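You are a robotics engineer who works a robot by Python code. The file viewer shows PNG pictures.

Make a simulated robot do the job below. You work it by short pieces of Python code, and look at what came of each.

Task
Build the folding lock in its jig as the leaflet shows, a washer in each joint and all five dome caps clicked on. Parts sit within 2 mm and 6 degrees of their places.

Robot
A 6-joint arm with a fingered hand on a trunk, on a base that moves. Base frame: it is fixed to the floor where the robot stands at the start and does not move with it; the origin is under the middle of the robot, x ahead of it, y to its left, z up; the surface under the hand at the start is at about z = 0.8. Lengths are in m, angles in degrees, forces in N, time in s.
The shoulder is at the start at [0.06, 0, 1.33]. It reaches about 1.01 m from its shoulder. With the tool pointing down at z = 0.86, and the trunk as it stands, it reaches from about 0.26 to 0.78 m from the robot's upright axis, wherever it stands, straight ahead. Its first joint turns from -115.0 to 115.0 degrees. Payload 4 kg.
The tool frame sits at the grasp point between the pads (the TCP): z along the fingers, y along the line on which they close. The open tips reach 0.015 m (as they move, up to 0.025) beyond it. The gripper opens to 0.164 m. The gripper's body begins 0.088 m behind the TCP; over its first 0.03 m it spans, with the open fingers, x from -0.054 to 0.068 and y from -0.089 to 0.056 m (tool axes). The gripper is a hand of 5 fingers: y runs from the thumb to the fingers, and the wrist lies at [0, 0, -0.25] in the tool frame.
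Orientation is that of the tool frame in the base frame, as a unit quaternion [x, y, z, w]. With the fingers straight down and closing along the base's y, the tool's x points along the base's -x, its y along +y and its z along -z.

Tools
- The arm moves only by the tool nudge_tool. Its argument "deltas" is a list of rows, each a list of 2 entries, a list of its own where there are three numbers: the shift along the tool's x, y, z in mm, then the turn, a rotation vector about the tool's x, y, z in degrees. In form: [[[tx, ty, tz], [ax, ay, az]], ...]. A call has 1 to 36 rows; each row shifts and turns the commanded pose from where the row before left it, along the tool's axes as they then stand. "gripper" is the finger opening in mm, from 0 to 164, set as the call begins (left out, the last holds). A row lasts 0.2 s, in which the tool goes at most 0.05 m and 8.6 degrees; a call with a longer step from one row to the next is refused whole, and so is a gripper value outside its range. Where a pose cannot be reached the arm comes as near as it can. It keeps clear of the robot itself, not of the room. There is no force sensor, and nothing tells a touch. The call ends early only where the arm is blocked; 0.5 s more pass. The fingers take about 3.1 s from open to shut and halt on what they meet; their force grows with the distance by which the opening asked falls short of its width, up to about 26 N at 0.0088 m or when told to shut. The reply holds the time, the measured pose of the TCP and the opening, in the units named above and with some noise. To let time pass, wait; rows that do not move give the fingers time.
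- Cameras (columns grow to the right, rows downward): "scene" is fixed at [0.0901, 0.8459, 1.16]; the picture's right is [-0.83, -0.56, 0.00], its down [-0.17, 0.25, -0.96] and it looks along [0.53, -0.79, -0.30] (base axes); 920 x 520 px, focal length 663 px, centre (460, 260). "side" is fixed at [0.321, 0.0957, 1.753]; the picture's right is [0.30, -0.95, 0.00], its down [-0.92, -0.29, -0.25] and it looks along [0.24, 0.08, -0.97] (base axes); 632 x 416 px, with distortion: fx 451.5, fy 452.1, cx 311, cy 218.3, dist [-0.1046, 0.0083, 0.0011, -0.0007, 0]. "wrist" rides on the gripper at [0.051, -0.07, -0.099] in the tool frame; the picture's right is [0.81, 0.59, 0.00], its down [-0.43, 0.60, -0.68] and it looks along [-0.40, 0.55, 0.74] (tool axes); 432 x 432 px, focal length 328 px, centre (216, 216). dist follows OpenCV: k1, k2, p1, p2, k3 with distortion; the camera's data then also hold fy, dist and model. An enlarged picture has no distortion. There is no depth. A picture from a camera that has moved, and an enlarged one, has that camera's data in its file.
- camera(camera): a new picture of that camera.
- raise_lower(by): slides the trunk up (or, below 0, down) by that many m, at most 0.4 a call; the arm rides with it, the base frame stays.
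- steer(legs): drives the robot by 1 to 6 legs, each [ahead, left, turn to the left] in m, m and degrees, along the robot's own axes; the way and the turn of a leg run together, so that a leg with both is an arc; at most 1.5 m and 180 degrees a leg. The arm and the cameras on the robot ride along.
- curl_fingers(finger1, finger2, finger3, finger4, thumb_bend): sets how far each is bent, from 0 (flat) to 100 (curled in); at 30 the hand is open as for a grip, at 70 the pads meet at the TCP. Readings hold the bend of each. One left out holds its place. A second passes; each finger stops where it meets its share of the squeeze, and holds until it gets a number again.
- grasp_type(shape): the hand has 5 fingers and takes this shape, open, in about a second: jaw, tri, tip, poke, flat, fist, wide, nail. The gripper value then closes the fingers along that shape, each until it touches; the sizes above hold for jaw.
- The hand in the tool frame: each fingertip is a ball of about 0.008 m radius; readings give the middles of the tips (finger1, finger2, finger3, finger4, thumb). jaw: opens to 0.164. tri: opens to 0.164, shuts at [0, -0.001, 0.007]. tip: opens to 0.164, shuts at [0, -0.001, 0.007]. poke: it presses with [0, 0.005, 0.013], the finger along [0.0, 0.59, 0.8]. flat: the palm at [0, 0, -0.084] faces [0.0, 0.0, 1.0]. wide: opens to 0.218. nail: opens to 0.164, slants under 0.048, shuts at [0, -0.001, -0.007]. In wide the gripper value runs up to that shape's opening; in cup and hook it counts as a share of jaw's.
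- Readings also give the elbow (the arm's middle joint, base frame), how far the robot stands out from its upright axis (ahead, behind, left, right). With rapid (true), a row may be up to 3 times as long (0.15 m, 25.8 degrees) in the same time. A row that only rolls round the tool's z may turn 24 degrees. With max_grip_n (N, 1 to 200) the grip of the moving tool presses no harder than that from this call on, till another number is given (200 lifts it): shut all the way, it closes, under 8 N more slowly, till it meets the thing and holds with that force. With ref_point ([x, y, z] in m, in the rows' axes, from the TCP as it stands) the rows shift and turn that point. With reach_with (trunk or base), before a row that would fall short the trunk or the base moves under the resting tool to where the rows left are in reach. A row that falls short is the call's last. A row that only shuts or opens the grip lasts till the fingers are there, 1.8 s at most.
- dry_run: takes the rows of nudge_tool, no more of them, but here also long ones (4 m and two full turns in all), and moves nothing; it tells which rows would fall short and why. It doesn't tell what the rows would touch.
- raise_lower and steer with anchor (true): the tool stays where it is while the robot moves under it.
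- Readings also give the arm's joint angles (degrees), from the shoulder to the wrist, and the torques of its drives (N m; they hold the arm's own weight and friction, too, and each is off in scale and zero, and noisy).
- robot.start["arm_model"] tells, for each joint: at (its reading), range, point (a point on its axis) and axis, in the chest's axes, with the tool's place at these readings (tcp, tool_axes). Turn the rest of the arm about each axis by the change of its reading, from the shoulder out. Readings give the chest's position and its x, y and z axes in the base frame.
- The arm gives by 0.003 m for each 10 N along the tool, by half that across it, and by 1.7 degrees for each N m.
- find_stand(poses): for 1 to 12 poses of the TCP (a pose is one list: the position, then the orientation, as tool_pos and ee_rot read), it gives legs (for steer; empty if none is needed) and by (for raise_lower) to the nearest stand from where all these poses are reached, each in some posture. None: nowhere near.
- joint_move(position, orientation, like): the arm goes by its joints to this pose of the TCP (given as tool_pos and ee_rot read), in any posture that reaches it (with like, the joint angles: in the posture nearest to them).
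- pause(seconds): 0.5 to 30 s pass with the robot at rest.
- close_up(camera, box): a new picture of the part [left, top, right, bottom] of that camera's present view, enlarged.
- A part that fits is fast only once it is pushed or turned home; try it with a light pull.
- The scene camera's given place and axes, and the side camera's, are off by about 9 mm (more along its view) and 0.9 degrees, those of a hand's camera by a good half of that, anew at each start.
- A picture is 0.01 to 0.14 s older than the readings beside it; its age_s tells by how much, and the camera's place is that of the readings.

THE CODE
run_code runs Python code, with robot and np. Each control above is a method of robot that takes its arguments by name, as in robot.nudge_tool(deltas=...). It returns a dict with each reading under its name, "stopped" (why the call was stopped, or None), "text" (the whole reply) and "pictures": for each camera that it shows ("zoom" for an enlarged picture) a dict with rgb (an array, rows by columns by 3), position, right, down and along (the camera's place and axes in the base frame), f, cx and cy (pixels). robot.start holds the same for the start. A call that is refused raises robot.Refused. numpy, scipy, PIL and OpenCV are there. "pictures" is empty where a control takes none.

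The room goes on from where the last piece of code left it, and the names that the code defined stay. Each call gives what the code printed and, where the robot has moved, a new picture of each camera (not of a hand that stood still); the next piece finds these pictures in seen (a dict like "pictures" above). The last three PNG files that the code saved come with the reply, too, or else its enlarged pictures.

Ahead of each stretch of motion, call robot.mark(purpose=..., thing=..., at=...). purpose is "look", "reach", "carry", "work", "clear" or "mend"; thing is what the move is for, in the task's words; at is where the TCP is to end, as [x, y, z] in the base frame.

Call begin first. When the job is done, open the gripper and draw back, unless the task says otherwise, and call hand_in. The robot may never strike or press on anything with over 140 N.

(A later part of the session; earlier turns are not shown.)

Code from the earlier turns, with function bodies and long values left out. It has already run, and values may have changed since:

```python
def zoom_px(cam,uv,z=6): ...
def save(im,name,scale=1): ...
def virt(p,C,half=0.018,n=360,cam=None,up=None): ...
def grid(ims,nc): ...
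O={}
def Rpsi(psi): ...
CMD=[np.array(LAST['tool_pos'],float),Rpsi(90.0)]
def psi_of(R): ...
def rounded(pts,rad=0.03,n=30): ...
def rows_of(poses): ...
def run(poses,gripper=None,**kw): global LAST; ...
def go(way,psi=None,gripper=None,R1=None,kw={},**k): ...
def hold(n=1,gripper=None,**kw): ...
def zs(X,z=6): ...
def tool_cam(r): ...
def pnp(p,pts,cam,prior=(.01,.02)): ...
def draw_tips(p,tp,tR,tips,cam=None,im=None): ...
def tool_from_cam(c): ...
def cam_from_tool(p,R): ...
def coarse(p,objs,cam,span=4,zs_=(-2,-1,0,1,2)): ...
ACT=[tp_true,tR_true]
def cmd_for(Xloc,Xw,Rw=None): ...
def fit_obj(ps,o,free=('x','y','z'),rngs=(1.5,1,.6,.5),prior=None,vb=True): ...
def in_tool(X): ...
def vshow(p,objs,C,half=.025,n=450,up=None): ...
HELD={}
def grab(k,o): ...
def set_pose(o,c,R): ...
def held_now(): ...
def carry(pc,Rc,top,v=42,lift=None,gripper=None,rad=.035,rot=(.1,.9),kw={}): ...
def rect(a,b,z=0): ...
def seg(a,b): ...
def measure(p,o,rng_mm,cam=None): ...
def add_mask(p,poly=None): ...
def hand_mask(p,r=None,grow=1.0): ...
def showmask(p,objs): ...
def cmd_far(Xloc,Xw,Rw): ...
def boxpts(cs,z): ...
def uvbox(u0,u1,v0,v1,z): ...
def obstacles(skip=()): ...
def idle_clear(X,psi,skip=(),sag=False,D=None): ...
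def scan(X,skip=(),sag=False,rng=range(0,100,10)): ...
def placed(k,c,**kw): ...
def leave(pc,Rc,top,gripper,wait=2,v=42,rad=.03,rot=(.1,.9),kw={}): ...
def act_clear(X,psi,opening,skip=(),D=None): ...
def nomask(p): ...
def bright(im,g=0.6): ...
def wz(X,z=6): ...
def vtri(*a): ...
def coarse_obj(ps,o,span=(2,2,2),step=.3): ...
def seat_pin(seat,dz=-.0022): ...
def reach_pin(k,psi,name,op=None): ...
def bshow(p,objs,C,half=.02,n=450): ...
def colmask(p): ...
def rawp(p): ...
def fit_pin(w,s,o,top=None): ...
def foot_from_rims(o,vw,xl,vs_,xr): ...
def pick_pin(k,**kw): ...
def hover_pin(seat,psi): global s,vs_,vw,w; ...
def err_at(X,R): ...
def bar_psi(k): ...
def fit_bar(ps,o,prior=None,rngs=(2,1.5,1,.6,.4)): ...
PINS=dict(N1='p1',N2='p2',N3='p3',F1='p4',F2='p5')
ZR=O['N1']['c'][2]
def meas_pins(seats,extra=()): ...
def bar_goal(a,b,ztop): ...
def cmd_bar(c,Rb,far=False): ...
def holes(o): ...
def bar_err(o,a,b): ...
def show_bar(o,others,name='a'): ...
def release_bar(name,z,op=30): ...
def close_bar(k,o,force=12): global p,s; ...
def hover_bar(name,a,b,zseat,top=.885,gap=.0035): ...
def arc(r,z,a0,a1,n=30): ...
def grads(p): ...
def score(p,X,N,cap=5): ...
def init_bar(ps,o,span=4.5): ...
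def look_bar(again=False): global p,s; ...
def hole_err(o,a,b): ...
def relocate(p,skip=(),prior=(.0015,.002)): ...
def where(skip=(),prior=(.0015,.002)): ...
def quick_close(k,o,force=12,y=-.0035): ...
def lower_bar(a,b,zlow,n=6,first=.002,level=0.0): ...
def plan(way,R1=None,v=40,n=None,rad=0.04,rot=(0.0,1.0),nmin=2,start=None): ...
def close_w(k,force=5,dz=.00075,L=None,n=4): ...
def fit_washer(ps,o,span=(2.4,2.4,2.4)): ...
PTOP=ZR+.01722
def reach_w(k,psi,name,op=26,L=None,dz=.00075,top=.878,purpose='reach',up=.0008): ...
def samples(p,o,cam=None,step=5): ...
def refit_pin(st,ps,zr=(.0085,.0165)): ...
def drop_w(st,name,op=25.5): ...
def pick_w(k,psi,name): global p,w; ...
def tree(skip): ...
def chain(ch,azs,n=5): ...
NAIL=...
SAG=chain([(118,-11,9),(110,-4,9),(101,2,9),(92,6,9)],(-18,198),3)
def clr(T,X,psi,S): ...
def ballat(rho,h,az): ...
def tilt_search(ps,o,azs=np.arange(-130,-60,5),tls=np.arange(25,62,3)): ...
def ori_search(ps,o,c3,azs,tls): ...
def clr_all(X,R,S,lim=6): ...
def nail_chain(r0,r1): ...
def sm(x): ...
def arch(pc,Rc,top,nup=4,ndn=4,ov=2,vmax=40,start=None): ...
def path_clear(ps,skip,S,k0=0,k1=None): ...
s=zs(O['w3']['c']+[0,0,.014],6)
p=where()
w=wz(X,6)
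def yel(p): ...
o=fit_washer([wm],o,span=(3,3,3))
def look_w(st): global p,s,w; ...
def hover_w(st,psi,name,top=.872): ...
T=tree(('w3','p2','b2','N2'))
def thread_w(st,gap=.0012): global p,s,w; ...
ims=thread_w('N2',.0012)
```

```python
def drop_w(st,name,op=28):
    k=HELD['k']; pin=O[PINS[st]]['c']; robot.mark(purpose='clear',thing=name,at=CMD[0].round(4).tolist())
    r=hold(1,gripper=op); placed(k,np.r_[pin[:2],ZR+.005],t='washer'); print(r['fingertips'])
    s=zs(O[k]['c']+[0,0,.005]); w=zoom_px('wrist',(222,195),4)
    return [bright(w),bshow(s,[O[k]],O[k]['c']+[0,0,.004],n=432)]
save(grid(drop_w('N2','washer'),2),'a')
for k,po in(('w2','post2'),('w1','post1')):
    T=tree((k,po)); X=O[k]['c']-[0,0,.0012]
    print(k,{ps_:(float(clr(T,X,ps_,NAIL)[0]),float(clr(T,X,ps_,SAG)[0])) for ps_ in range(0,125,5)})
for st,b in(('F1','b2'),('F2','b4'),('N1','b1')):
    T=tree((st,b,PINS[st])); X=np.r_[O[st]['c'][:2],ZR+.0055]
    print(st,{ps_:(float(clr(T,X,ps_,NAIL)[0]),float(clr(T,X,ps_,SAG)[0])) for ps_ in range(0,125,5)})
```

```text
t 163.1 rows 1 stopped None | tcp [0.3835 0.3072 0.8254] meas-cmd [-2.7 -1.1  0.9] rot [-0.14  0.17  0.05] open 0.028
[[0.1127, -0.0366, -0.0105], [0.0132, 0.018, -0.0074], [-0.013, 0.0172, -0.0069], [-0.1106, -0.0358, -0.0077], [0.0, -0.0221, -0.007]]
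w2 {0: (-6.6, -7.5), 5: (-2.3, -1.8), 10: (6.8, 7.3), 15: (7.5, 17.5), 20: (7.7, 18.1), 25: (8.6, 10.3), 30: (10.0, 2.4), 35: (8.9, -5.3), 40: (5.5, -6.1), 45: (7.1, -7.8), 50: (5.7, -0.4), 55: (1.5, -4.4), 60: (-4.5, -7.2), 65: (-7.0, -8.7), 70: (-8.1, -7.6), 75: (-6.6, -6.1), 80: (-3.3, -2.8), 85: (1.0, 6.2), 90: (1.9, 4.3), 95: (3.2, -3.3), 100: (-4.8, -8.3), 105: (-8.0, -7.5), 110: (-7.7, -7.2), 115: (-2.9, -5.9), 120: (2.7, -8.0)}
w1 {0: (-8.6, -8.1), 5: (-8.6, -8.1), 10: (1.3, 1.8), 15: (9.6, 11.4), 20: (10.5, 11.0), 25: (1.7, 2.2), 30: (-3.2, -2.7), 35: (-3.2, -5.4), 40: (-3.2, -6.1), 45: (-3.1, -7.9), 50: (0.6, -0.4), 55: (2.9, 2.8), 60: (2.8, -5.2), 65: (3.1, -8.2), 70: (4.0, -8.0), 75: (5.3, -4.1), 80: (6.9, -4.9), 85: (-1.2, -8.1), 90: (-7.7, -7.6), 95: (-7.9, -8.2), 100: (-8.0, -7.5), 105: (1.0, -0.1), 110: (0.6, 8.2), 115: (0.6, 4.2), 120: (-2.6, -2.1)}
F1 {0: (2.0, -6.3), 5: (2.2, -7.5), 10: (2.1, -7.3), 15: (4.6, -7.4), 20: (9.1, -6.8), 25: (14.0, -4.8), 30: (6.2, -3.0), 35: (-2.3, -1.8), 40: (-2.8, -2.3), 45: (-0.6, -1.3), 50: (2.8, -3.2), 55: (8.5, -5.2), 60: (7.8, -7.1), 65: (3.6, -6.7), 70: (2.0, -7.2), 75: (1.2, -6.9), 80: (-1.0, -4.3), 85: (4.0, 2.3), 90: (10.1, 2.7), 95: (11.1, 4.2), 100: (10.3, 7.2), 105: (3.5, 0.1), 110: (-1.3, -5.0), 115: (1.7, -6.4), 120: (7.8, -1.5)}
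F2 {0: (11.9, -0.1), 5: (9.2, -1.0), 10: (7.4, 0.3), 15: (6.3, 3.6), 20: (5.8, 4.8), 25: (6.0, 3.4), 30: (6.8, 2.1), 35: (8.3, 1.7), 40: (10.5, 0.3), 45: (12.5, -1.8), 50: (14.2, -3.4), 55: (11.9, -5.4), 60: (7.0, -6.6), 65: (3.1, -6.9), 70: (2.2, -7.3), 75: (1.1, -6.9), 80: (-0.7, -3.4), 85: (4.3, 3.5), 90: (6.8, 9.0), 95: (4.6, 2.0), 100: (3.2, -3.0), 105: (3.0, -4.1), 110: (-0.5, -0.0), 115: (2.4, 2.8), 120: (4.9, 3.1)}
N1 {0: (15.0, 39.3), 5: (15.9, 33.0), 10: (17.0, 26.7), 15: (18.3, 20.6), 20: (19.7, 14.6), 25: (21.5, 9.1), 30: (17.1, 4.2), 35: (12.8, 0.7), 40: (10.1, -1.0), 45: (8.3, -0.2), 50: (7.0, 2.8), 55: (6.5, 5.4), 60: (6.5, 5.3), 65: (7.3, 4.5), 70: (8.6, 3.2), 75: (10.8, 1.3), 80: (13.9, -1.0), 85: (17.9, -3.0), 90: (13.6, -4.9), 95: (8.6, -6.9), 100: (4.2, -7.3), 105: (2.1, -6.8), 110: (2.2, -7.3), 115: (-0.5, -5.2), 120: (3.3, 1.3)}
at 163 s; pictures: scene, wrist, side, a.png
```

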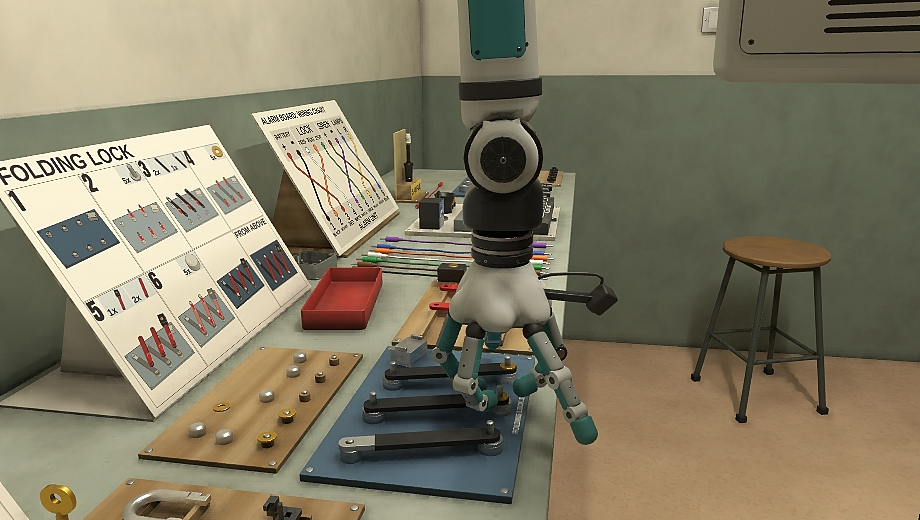

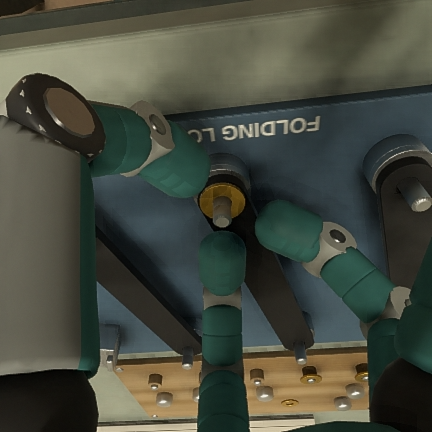

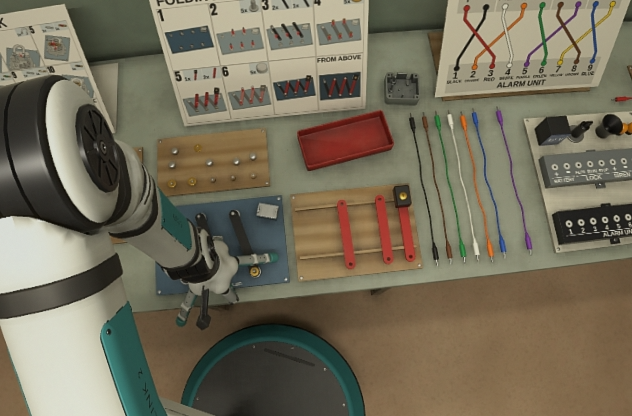

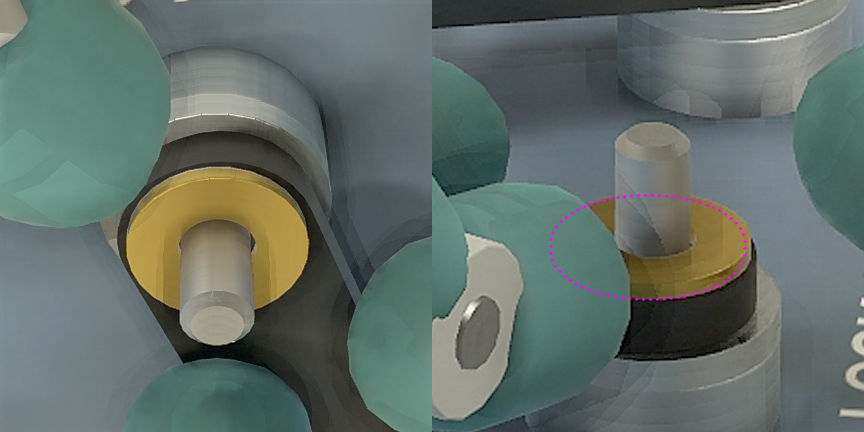

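```python
p=where(); ims=[]
for st in('N1','F1','F2','N2'):
    X=O[PINS[st]]['c']+[0,0,.014]; w=wz(X,6); s=zs(X)
    refit_pin(st,[colmask(w),colmask(s)],zr=(.0095,.018))
    ims+=[bshow(q,[O[PINS[st]]],X,half=.014,n=300) for q in(w,s)]
save(grid(ims,4),'a')
```

```text
localize: n 36 med mm 0.123 shift [-0.2516 -1.134   0.5936] [0.1083 0.0977 0.1081]
tool [0.3822 0.3093 0.8238] act-cmd [-3.99  0.99 -0.68] rot [-0.03  0.27  0.16] act-read [-1.29  2.13 -1.56]
fit sides ('x', 'y') moved [ 0.02 -0.01] sd [0.02 0.03] [(40, 0.026), (40, 0.047)]
 pin N1 moved [ 0.02 -0.01  0.  ] off ring [ 0.47 -0.12 -2.78]
fit sides ('x', 'y') moved [0.06 0.08] sd [0.03 0.02] [(40, 0.035), (40, 0.032)]
 pin F1 moved [-0.09  0.08  0.  ] off ring [ 0.41  0.34 -2.75]
fit sides ('x', 'y') moved [ 0.07 -0.03] sd [0.03 0.02] [(40, 0.027), (40, 0.025)]
 pin F2 moved [-0.38  0.57  0.  ] off ring [-0.41  0.21 -2.75]
fit sides ('x', 'y') moved [0.05 0.06] sd [0.03 0.02] [(40, 0.03), (40, 0.036)]
 pin N2 moved [-0.1  -0.69  0.  ] off ring [ 0.06 -0.13 -2.78]
at 163 s; pictures: a.png
```

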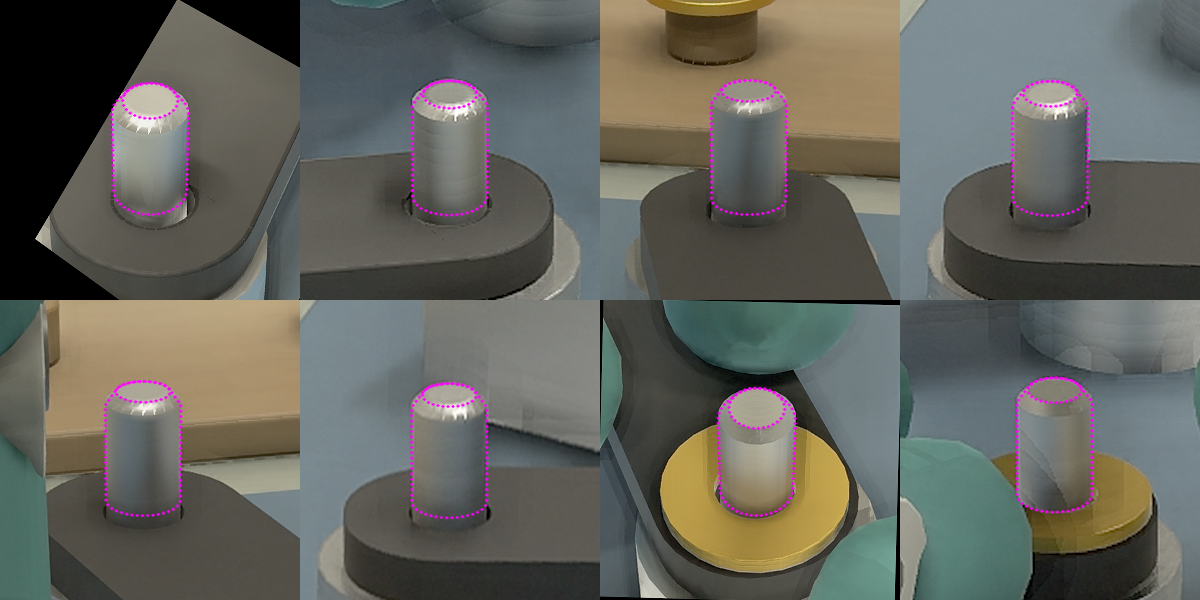

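```python
NW_L=np.array([-.0001,-.0008,-.0012])
def reach_n(k,psi,name,L=None,top=.868,op=None,up=0.0,skip=()):
    global p,w,s
    L=NW_L if L is None else L
    pc,Rc=cmd_far(L,O[k]['c']+[0,0,up],Rpsi(psi))
    robot.mark(purpose='reach',thing=name,at=pc.round(4).tolist())
    a=CMD[0].copy(); a[2]=top; b=pc.copy(); b[2]=top
    ps=plan([a,b,pc],Rc,v=40,rad=.025,rot=(.08,.92)); print('path',path_clear(ps,(k,)+tuple(skip),NAIL,2))
    r=run(ps,op); print(r['fingertips'],r['joint torques']); p=where(); w=wz(O[k]['c'],5); s=zs(O[k]['c'])
    print('in tool',in_tool(O[k]['c'])*1e3)
    return [bshow(q,[O[k]],O[k]['c'],n=432) for q in(w,s)]
save(grid(reach_n('w2',21,'washer',skip=('post2',)),2),'a')
```

```text
path (np.float64(9.9), 'c3')
t 165.9 rows 12 stopped None | tcp [0.5588 0.4387 0.8144] meas-cmd [-1.7 -1.2  0.2] rot [-0.31  0.05 -0.27] open 0.0281
[[0.1127, -0.0366, -0.0105], [0.0132, 0.018, -0.0074], [-0.013, 0.0172, -0.0069], [-0.1107, -0.0357, -0.0097], [0.0, -0.0221, -0.007]] [0.54, -24.55, 1.34, -5.29, 0.05, 0.08, 0.0]
localize: n 18 med mm 0.081 shift [-0.101  -1.0716 -0.3188] [ 0.1836 -0.0526  0.3348]
tool [0.5573 0.4409 0.8129] act-cmd [-3.2   0.95 -1.29] rot [-0.12 -0.01  0.07] act-read [-1.46  2.16 -1.53]
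in tool [-0.4793 -0.1989 -0.016 ]
at 166 s; pictures: scene, wrist, side, a.png
```

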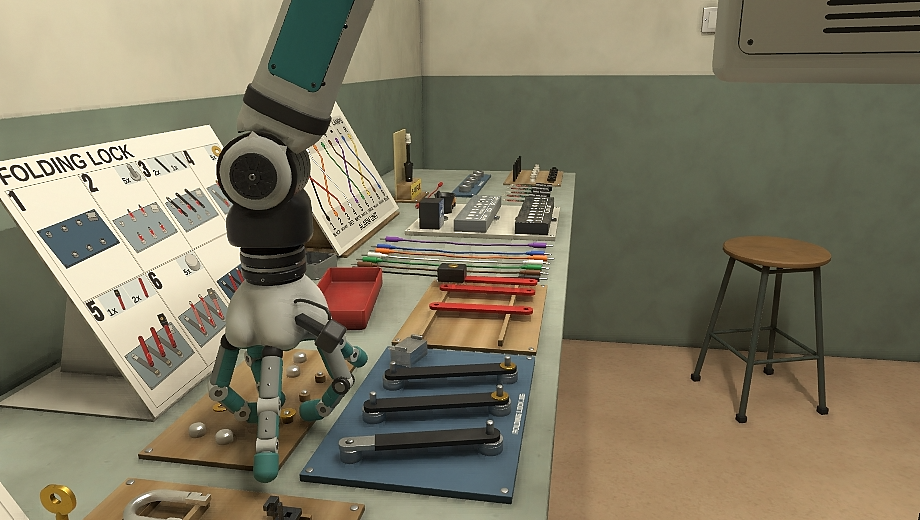

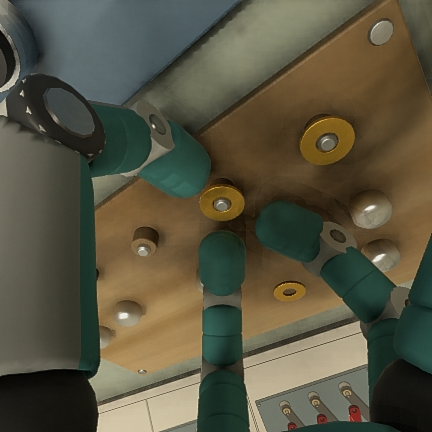

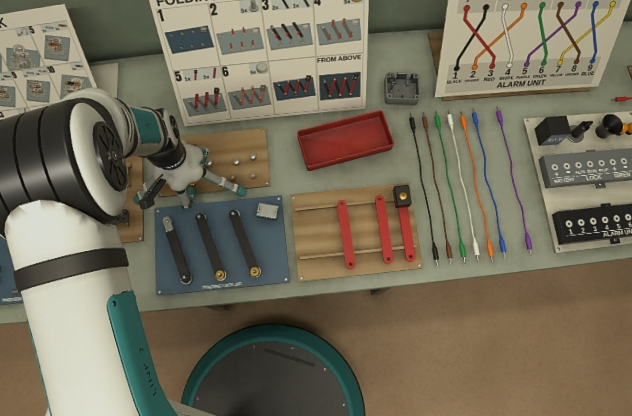

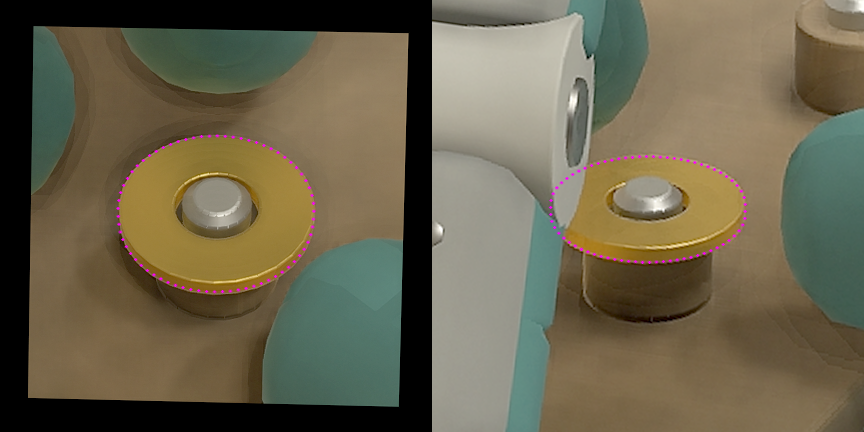

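```python
def shut_n(k,L=None,lifts=(.004,.012,.020)):
    global w,s
    L=NW_L if L is None else L
    pc,Rc=cmd_for(L,O[k]['c']); d=pc-CMD[0]
    if np.linalg.norm(d[:2])<.0008: pc[:2]=CMD[0][:2]
    r=run([(pc,CMD[1].copy())]*3,0,max_grip_n=5); print(r['fingertips'],r['joint torques'])
    w0=zoom_px('wrist',(222,205),5)
    c0=CMD[0].copy(); r=run([(c0+[0,0,z],CMD[1].copy()) for z in lifts]); print(r['fingertips'])
    w=zoom_px('wrist',(222,205),5); s=zs(O[k]['c']+[0,0,lifts[-1]-.004],6)
    O[k]['held']=True; HELD.clear(); HELD.update(k=k,L=np.array([-.00016,-.00056,-.00034]),R=ACT[1].T)
    return [bright(w0),bright(w),bright(s)[40:472,240:680]]
save(grid(shut_n('w2'),3),'a')
```

```text
t 166.9 rows 3 stopped None | tcp [0.5596 0.4389 0.8148] meas-cmd [-0.9 -1.   1.8] rot [-0.21 -0.02 -0.27] open 0.0088
[[0.1127, -0.0366, -0.0105], [0.0086, 0.0116, -0.007], [-0.0079, 0.0121, -0.0072], [-0.1084, -0.0352, -0.007], [0.0003, -0.0138, -0.0051]] [-0.35, -23.36, 1.16, -4.74, 0.15, 0.15, 0.11]
t 167.9 rows 3 stopped None | tcp [0.5576 0.438  0.8331] meas-cmd [-2.9 -1.9  0.1] rot [-0.21 -0.02 -0.27] open 0.011
[[0.0962, -0.0309, 0.0012], [0.0074, 0.0111, -0.0082], [-0.008, 0.0117, -0.0083], [-0.1016, -0.0331, -0.002], [0.0002, -0.0133, -0.0082]]
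at 168 s; pictures: scene, wrist, side, a.png
```

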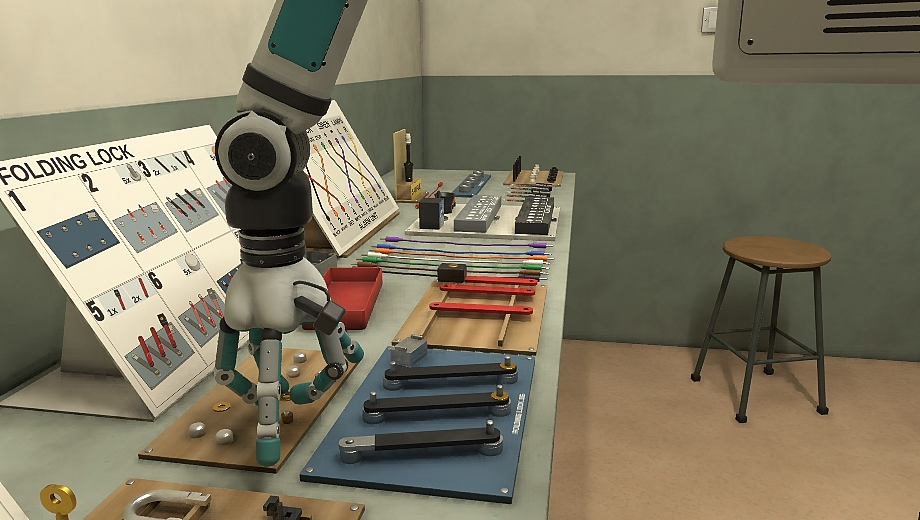

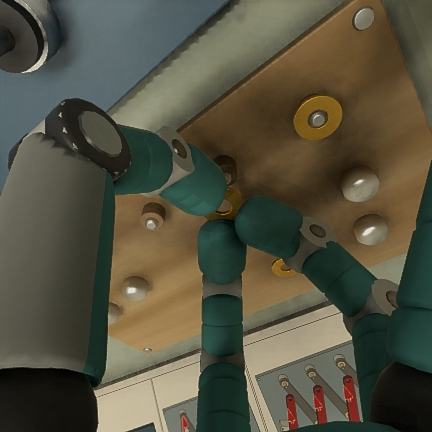

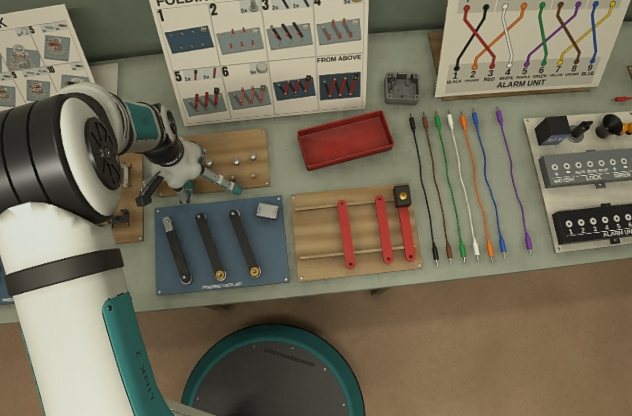

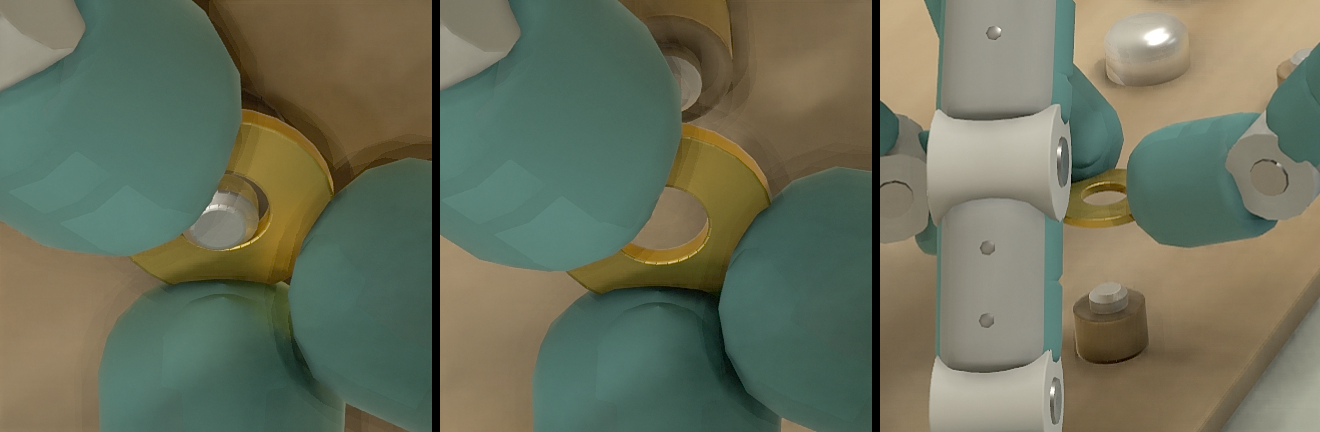

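```python
O['w2']['t']='washerh'
ims=hover_w('F2',33,'washer',top=.868); save(grid(ims,4),'a')
```

```text
t 169.6 rows 7 stopped None | tcp [0.513  0.3223 0.8402] meas-cmd [-1.3 -1.1 -0.6] rot [-0.19  0.3  -0.04] open 0.011
[[0.0941, -0.0312, 0.0024], [0.0074, 0.0111, -0.0082], [-0.008, 0.0117, -0.0083], [-0.1016, -0.0331, -0.002], [0.0002, -0.0133, -0.0082]]
localize: n 14 med mm 0.083 shift [ 0.2607 -0.2014 -0.107 ] [-0.0423  0.0305  0.1552]
tool [0.5113 0.3238 0.8383] act-cmd [-3.04  0.4  -2.46] rot [-0.23  0.33  0.11] act-read [-1.7   1.51 -1.89]
fit washerh ('x', 'y', 'z', 'rx', 'ry') moved [ 0.26  0.12 -0.09  1.88 -2.43] sd [0.06 0.04 0.05 0.47 0.49] [(52, 0.062), (43, 0.036)]
 in tool [-0.21 -0.28 -1.75] to pin xy [ 0.48 -0.72] over pin top 3.99 tilt [ 1.7 -2. ]
at 170 s; pictures: scene, wrist, side, a.png
```

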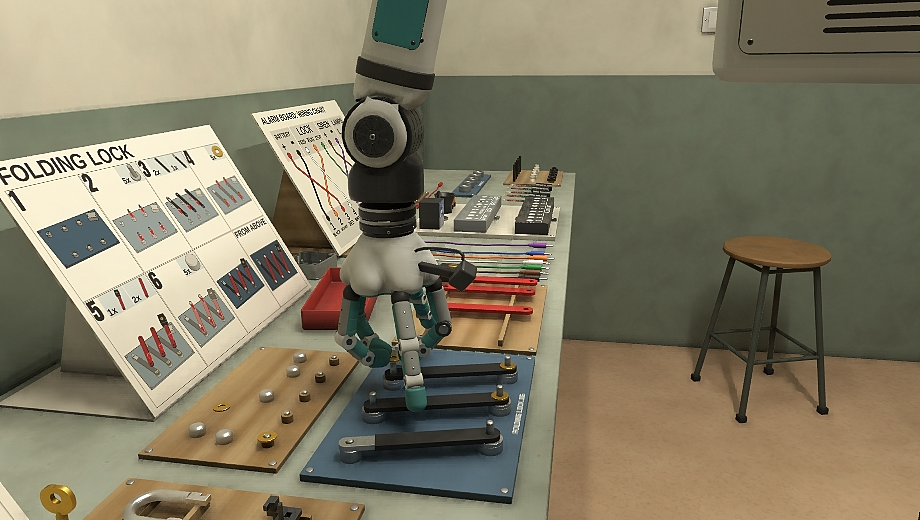

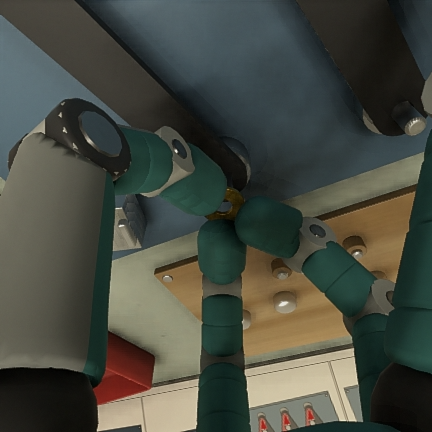

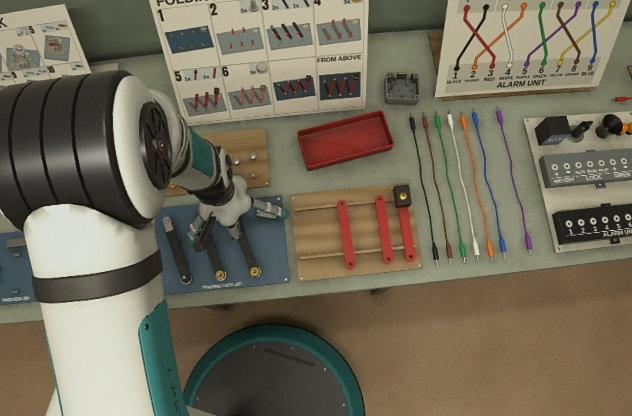

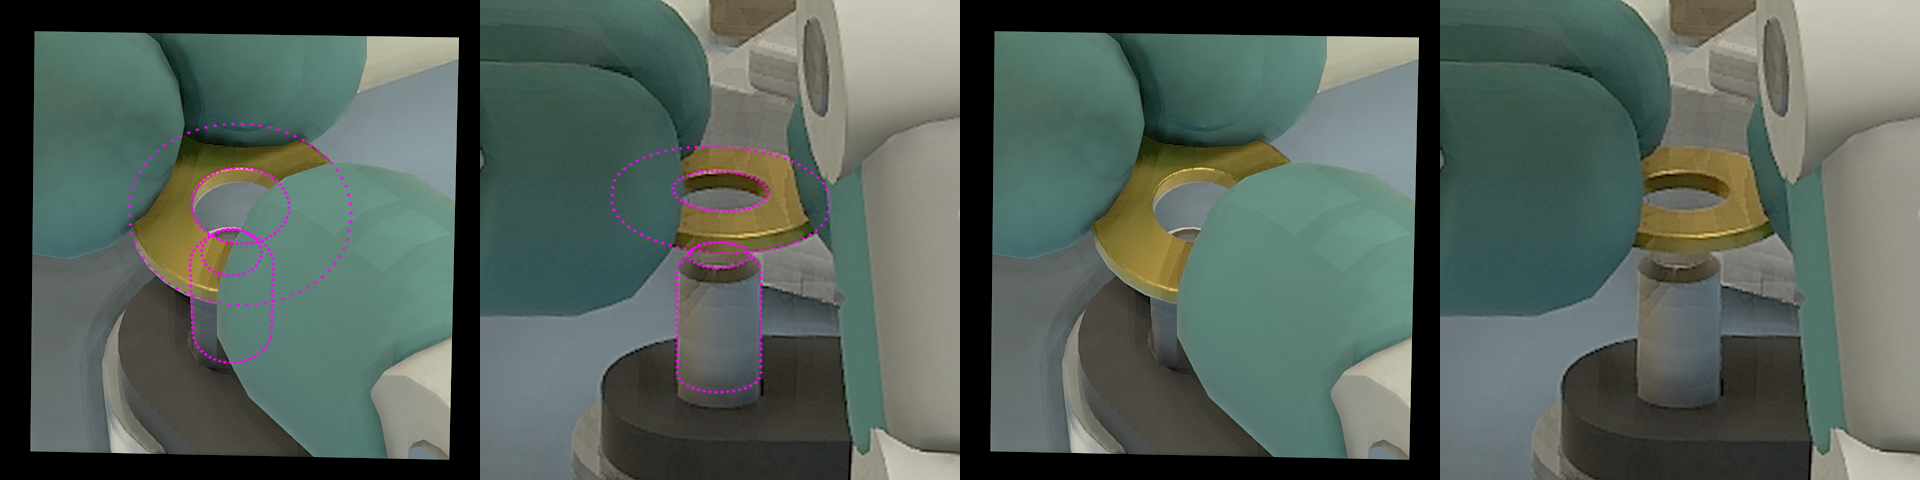

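```python
ims=thread_w('F2',.0035); save(grid(ims,2),'a')
```

```text
t 171.1 rows 6 stopped None | tcp [0.5118 0.3231 0.8279] meas-cmd [-2.1 -1.  -0.2] rot [ 0.16 -0.02 -0.04] open 0.011
[[0.0941, -0.0312, 0.0024], [0.0074, 0.0111, -0.0082], [-0.008, 0.0117, -0.0083], [-0.1016, -0.0331, -0.002], [0.0002, -0.0133, -0.0082]]
at 171 s; pictures: scene, wrist, side, a.png
```

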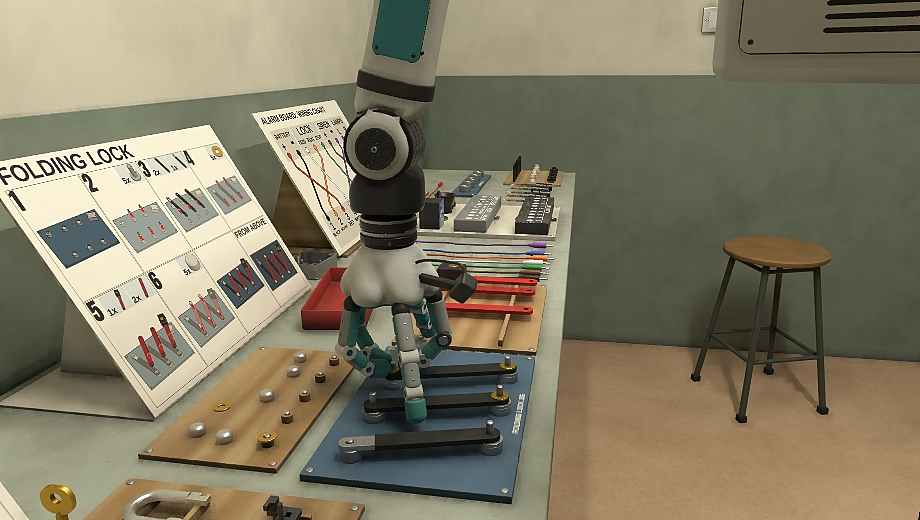

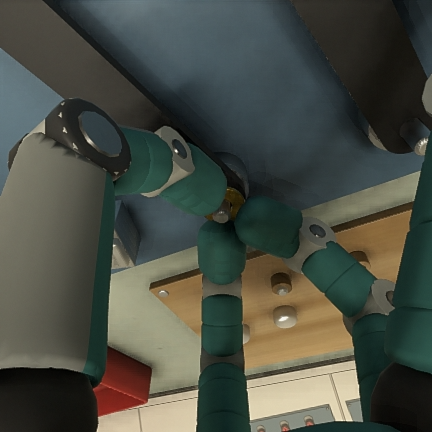

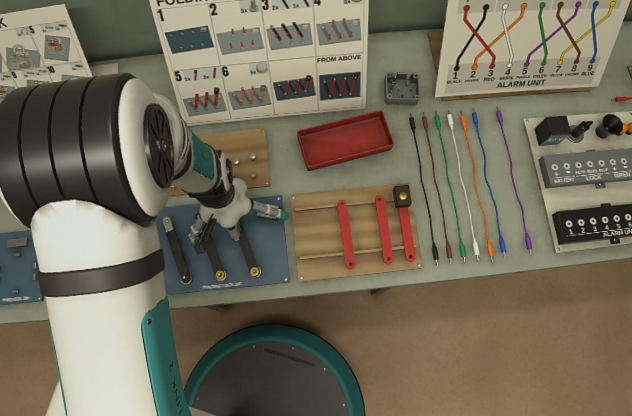

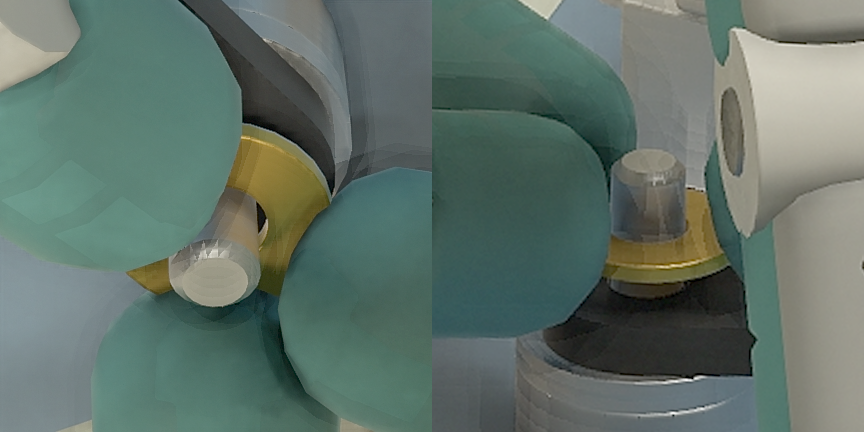

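```python
a_=drop_w('F2','washer')
b_=reach_n('w1',18,'washer',skip=('post1',),top=.864,up=-.0003)
save(grid(a_+b_,4),'a')
```

```text
t 172.5 rows 1 stopped None | tcp [0.5117 0.3233 0.828 ] meas-cmd [-2.2 -0.8 -0.1] rot [ 0.16 -0.02 -0.04] open 0.0281
[[0.1089, -0.0347, -0.007], [0.0125, 0.0168, -0.0083], [-0.0126, 0.0182, -0.0084], [-0.1108, -0.0363, -0.009], [-0.0003, -0.0213, -0.0082]]
path (np.float64(15.0), 'bolt')
t 174.7 rows 9 stopped None | tcp [0.5423 0.4807 0.8143] meas-cmd [-1.  -0.9  0.9] rot [-0.14  0.1   0.08] open 0.0282
[[0.113, -0.0369, -0.0111], [0.0125, 0.0168, -0.0083], [-0.0126, 0.0182, -0.0084], [-0.1117, -0.0357, -0.0104], [-0.0003, -0.0213, -0.0082]] [-0.54, -25.2, 0.52, -4.7, 0.16, 0.04, 0.04]
localize: n 18 med mm 0.093 shift [0.3793 0.0877 0.4791] [0.004  0.265  0.0774]
tool [0.5397 0.4833 0.813 ] act-cmd [-3.6   1.7  -0.46] rot [-0.13  0.36  0.16] act-read [-2.64  2.55 -1.33]
in tool [-1.3235 -0.3024  0.0836]
at 175 s; pictures: scene, wrist, side, a.png
```

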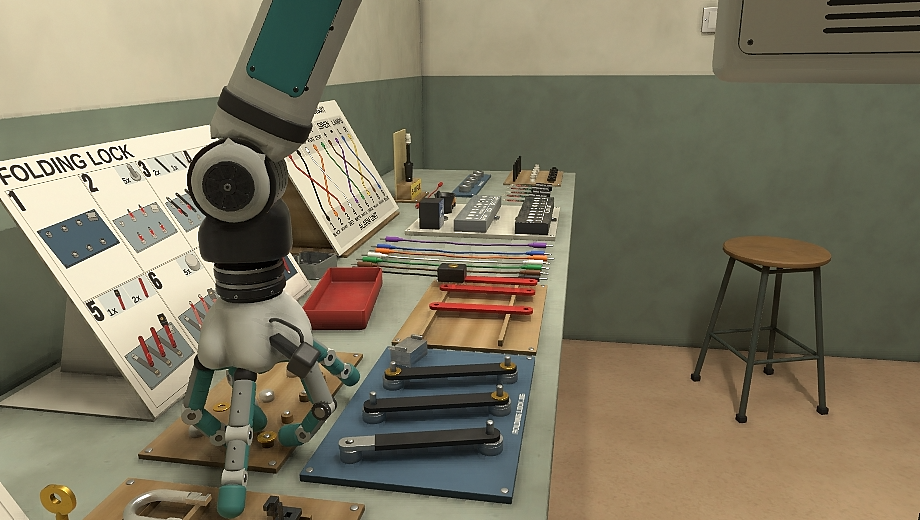

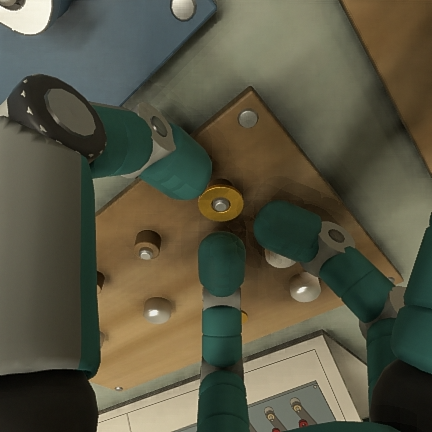

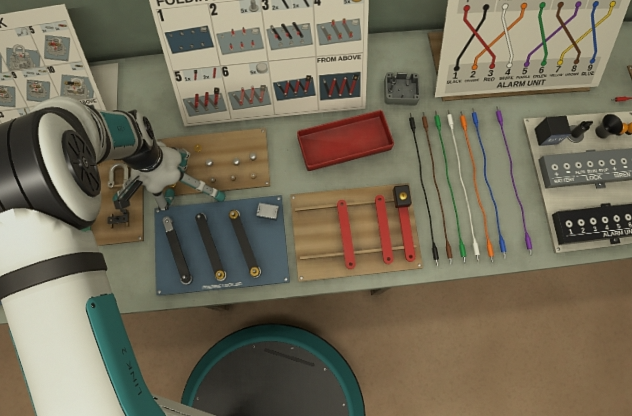

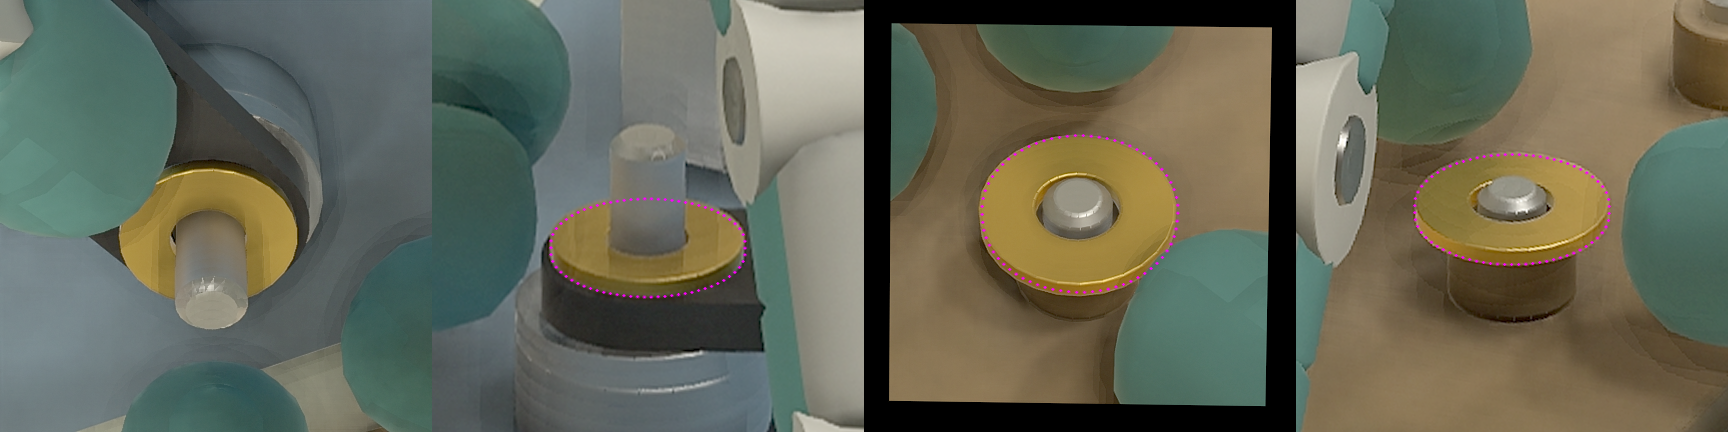

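```python
save(grid(shut_n('w1',L=np.array([-.0003,-.0006,-.0011])),3),'a')
```

```text
t 175.7 rows 3 stopped None | tcp [0.542  0.4802 0.8138] meas-cmd [-1.9 -0.5  1.6] rot [0.02 0.12 0.08] open 0.0098
[[0.113, -0.0369, -0.0111], [0.0097, 0.0119, -0.0068], [-0.0091, 0.0114, -0.0069], [-0.1117, -0.0357, -0.0104], [-0.0001, -0.0135, -0.0067]] [-0.19, -23.21, 0.85, -5.33, 0.05, 0.12, 0.0]
t 176.7 rows 3 stopped None | tcp [0.5432 0.4791 0.8348] meas-cmd [-0.7 -1.6  2.6] rot [0.02 0.12 0.08] open 0.0112
[[0.0966, -0.0315, 0.0002], [0.0097, 0.0119, -0.0068], [-0.0082, 0.0115, -0.0078], [-0.0965, -0.0307, 0.002], [-0.0001, -0.0135, -0.0067]]
at 177 s; pictures: scene, wrist, side, a.png
```

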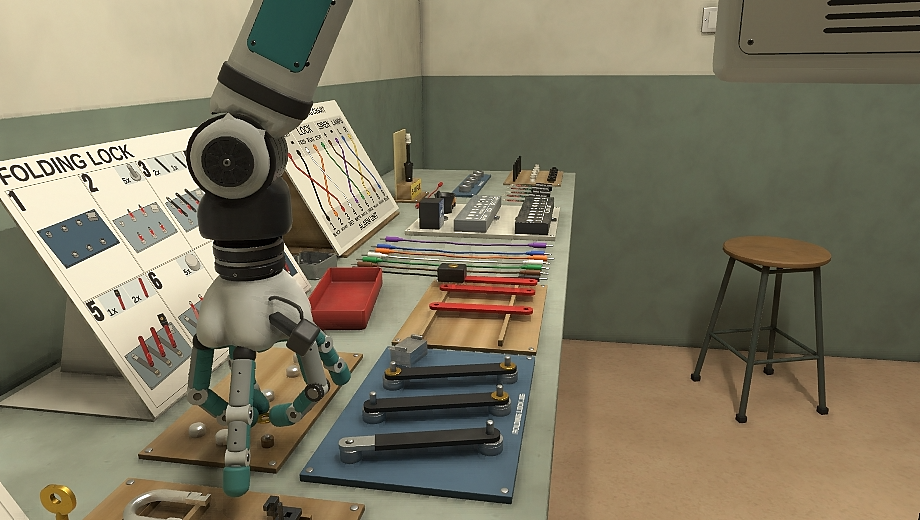

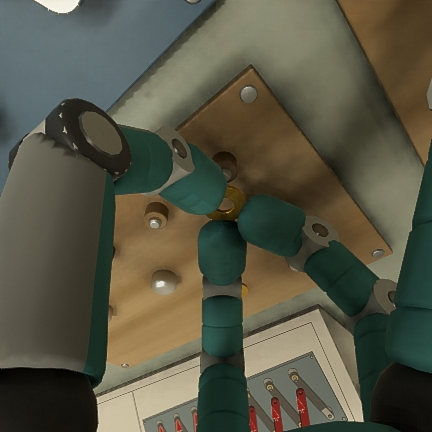

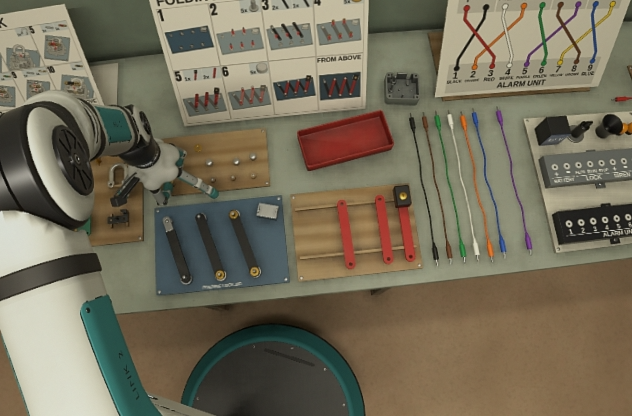

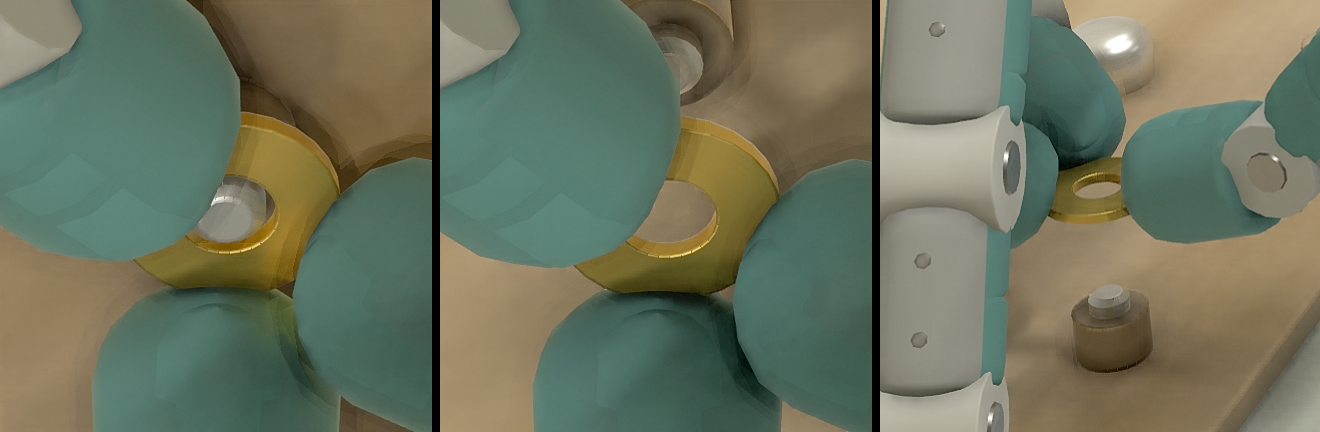

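```python
O['w1']['t']='washerh'; HELD['L']=np.array([.0002,-.0005,-.001])
ims=hover_w('N1',27,'washer',top=.868); save(grid(ims,4),'a')
```

```text
t 179.3 rows 11 stopped None | tcp [0.3582 0.3737 0.8415] meas-cmd [-0.6 -1.1  2. ] rot [ 0.01  0.25 -0.15] open 0.0113
[[0.0937, -0.0304, 0.0033], [0.0089, 0.0113, -0.0073], [-0.0082, 0.0115, -0.0078], [-0.0943, -0.0311, 0.0033], [-0.0001, -0.0135, -0.0067]]
localize: n 29 med mm 0.122 shift [-0.2698 -0.0937  0.1387] [0.0045 0.0095 0.0244]
tool [0.3559 0.3752 0.8387] act-cmd [-2.83  0.37 -0.81] rot [ 0.02  0.26 -0.13] act-read [-2.26  1.5  -2.82]
fit washerh ('x', 'y', 'z', 'rx', 'ry') moved [ 0.07  0.1   0.02 -0.42 -0.68] sd [0.06 0.05 0.05 0.38 0.45] [(61, 0.086), (51, 0.055)]
 in tool [ 0.39  0.01 -1.02] to pin xy [1.3  0.36] over pin top 3.63 tilt [-0.3 -0.8]
at 179 s; pictures: scene, wrist, side, a.png
```

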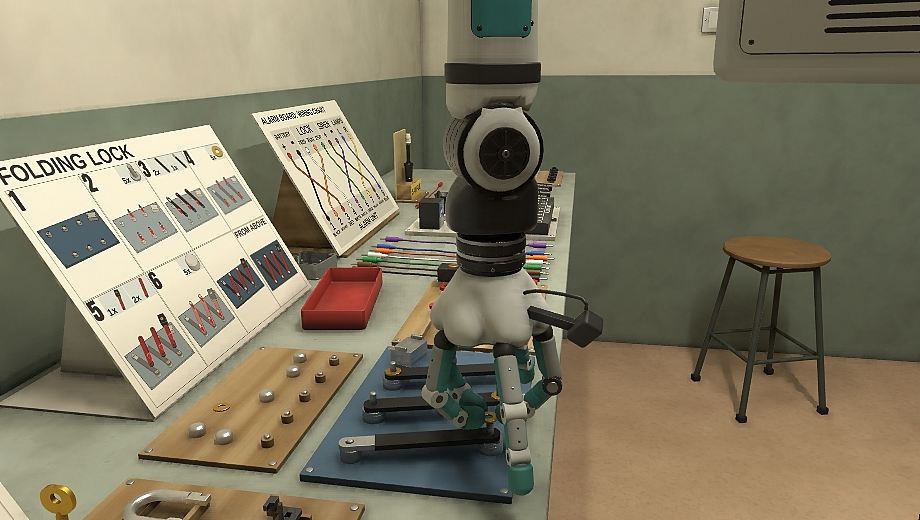

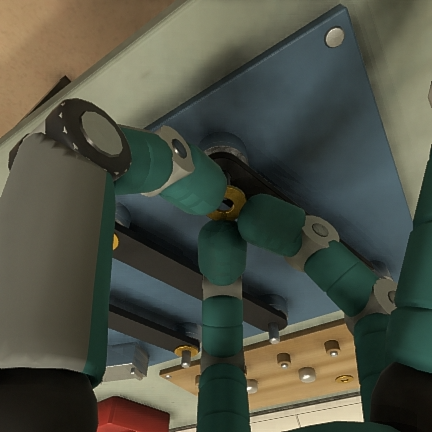

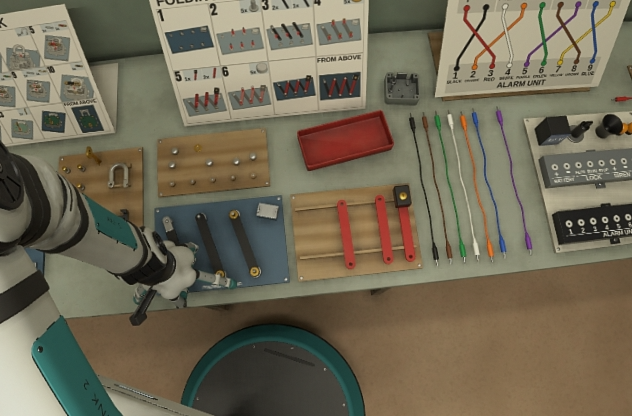

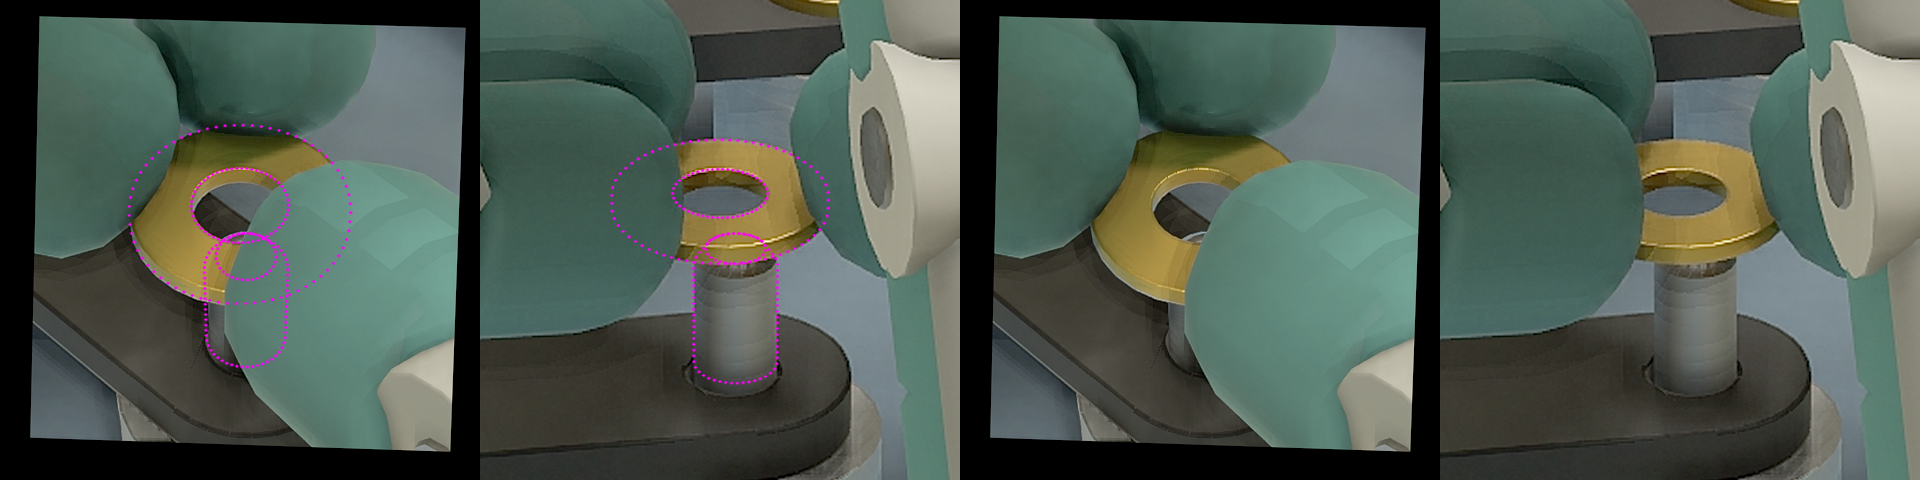

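```python
ims=thread_w('N1',.0022); save(grid(ims,2),'a')
T=tree(('w5',)); X=O['w5']['c']-[0,0,.001]
print({ps_:(clr(T,X,ps_,NAIL),float(clr(T,X,ps_,SAG)[0])) for ps_ in range(20,115,5)})
T=tree(('F1','b2','p4'))
for gap in(.003,.006):
    X=np.r_[O['F1']['c'][:2],ZR+.005+gap-.0005]
    print(gap,{ps_:(float(clr(T,X,ps_,NAIL)[0]),float(clr(T,X,ps_,SAG)[0])) for ps_ in range(25,110,5)})
```

```text
t 180.9 rows 6 stopped None | tcp [0.3577 0.3738 0.8273] meas-cmd [ 0.2 -0.7  1.5] rot [-0.11  0.05 -0.31] open 0.0116
[[0.0937, -0.0304, 0.0033], [0.0076, 0.0125, -0.0075], [-0.0092, 0.0127, -0.0066], [-0.0943, -0.0311, 0.0033], [-0.0001, -0.0135, -0.0067]]
{20: ((np.float64(-3.7), 'c5'), -4.3), 25: ((np.float64(-6.6), 'c5'), -6.1), 30: ((np.float64(-1.5), 'c5'), -1.0), 35: ((np.float64(2.3), 'c3'), 7.5), 40: ((np.float64(-0.1), 'c3'), 7.9), 45: ((np.float64(-1.9), 'c3'), 9.6), 50: ((np.float64(-3.2), 'c3'), 1.1), 55: ((np.float64(-3.5), 'c3'), -6.3), 60: ((np.float64(-3.2), 'c3'), -8.5), 65: ((np.float64(-2.0), 'c3'), -3.4), 70: ((np.float64(-3.6), 'leaflet'), -3.1), 75: ((np.float64(-7.6), 'leaflet'), -7.3), 80: ((np.float64(-6.2), 'leaflet'), -5.7), 85: ((np.float64(-5.8), 'leaflet'), -1.1), 90: ((np.float64(-0.2), 'leaflet'), 0.2), 95: ((np.float64(1.9), 'c1'), 4.6), 100: ((np.float64(4.4), 'c1'), 10.7), 105: ((np.float64(7.3), 'c1'), 4.6), 110: ((np.float64(9.7), 'c2'), -0.7)}
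0.003 {25: (15.0, -6.2), 30: (7.0, -4.8), 35: (-0.7, -2.4), 40: (-1.1, -0.8), 45: (0.7, -2.6), 50: (3.8, -5.0), 55: (9.2, -6.9), 60: (9.2, -7.8), 65: (5.3, -7.3), 70: (4.0, -6.9), 75: (1.6, -7.4), 80: (-0.6, -3.3), 85: (5.0, 3.3), 90: (11.7, 4.3), 95: (13.0, 5.7), 100: (11.4, 8.0), 105: (5.0, 1.5)}
0.006 {25: (16.8, -6.9), 30: (8.5, -6.5), 35: (1.9, -3.3), 40: (1.6, -0.8), 45: (3.0, -3.6), 50: (5.7, -7.2), 55: (10.6, -7.1), 60: (11.4, -6.7), 65: (8.1, -6.8), 70: (6.9, -7.0), 75: (2.7, -6.4), 80: (0.7, -1.5), 85: (5.9, 5.0), 90: (13.7, 7.0), 95: (15.9, 8.2), 100: (13.3, 9.6), 105: (5.8, 3.9)}
at 181 s; pictures: scene, wrist, side, a.png
```

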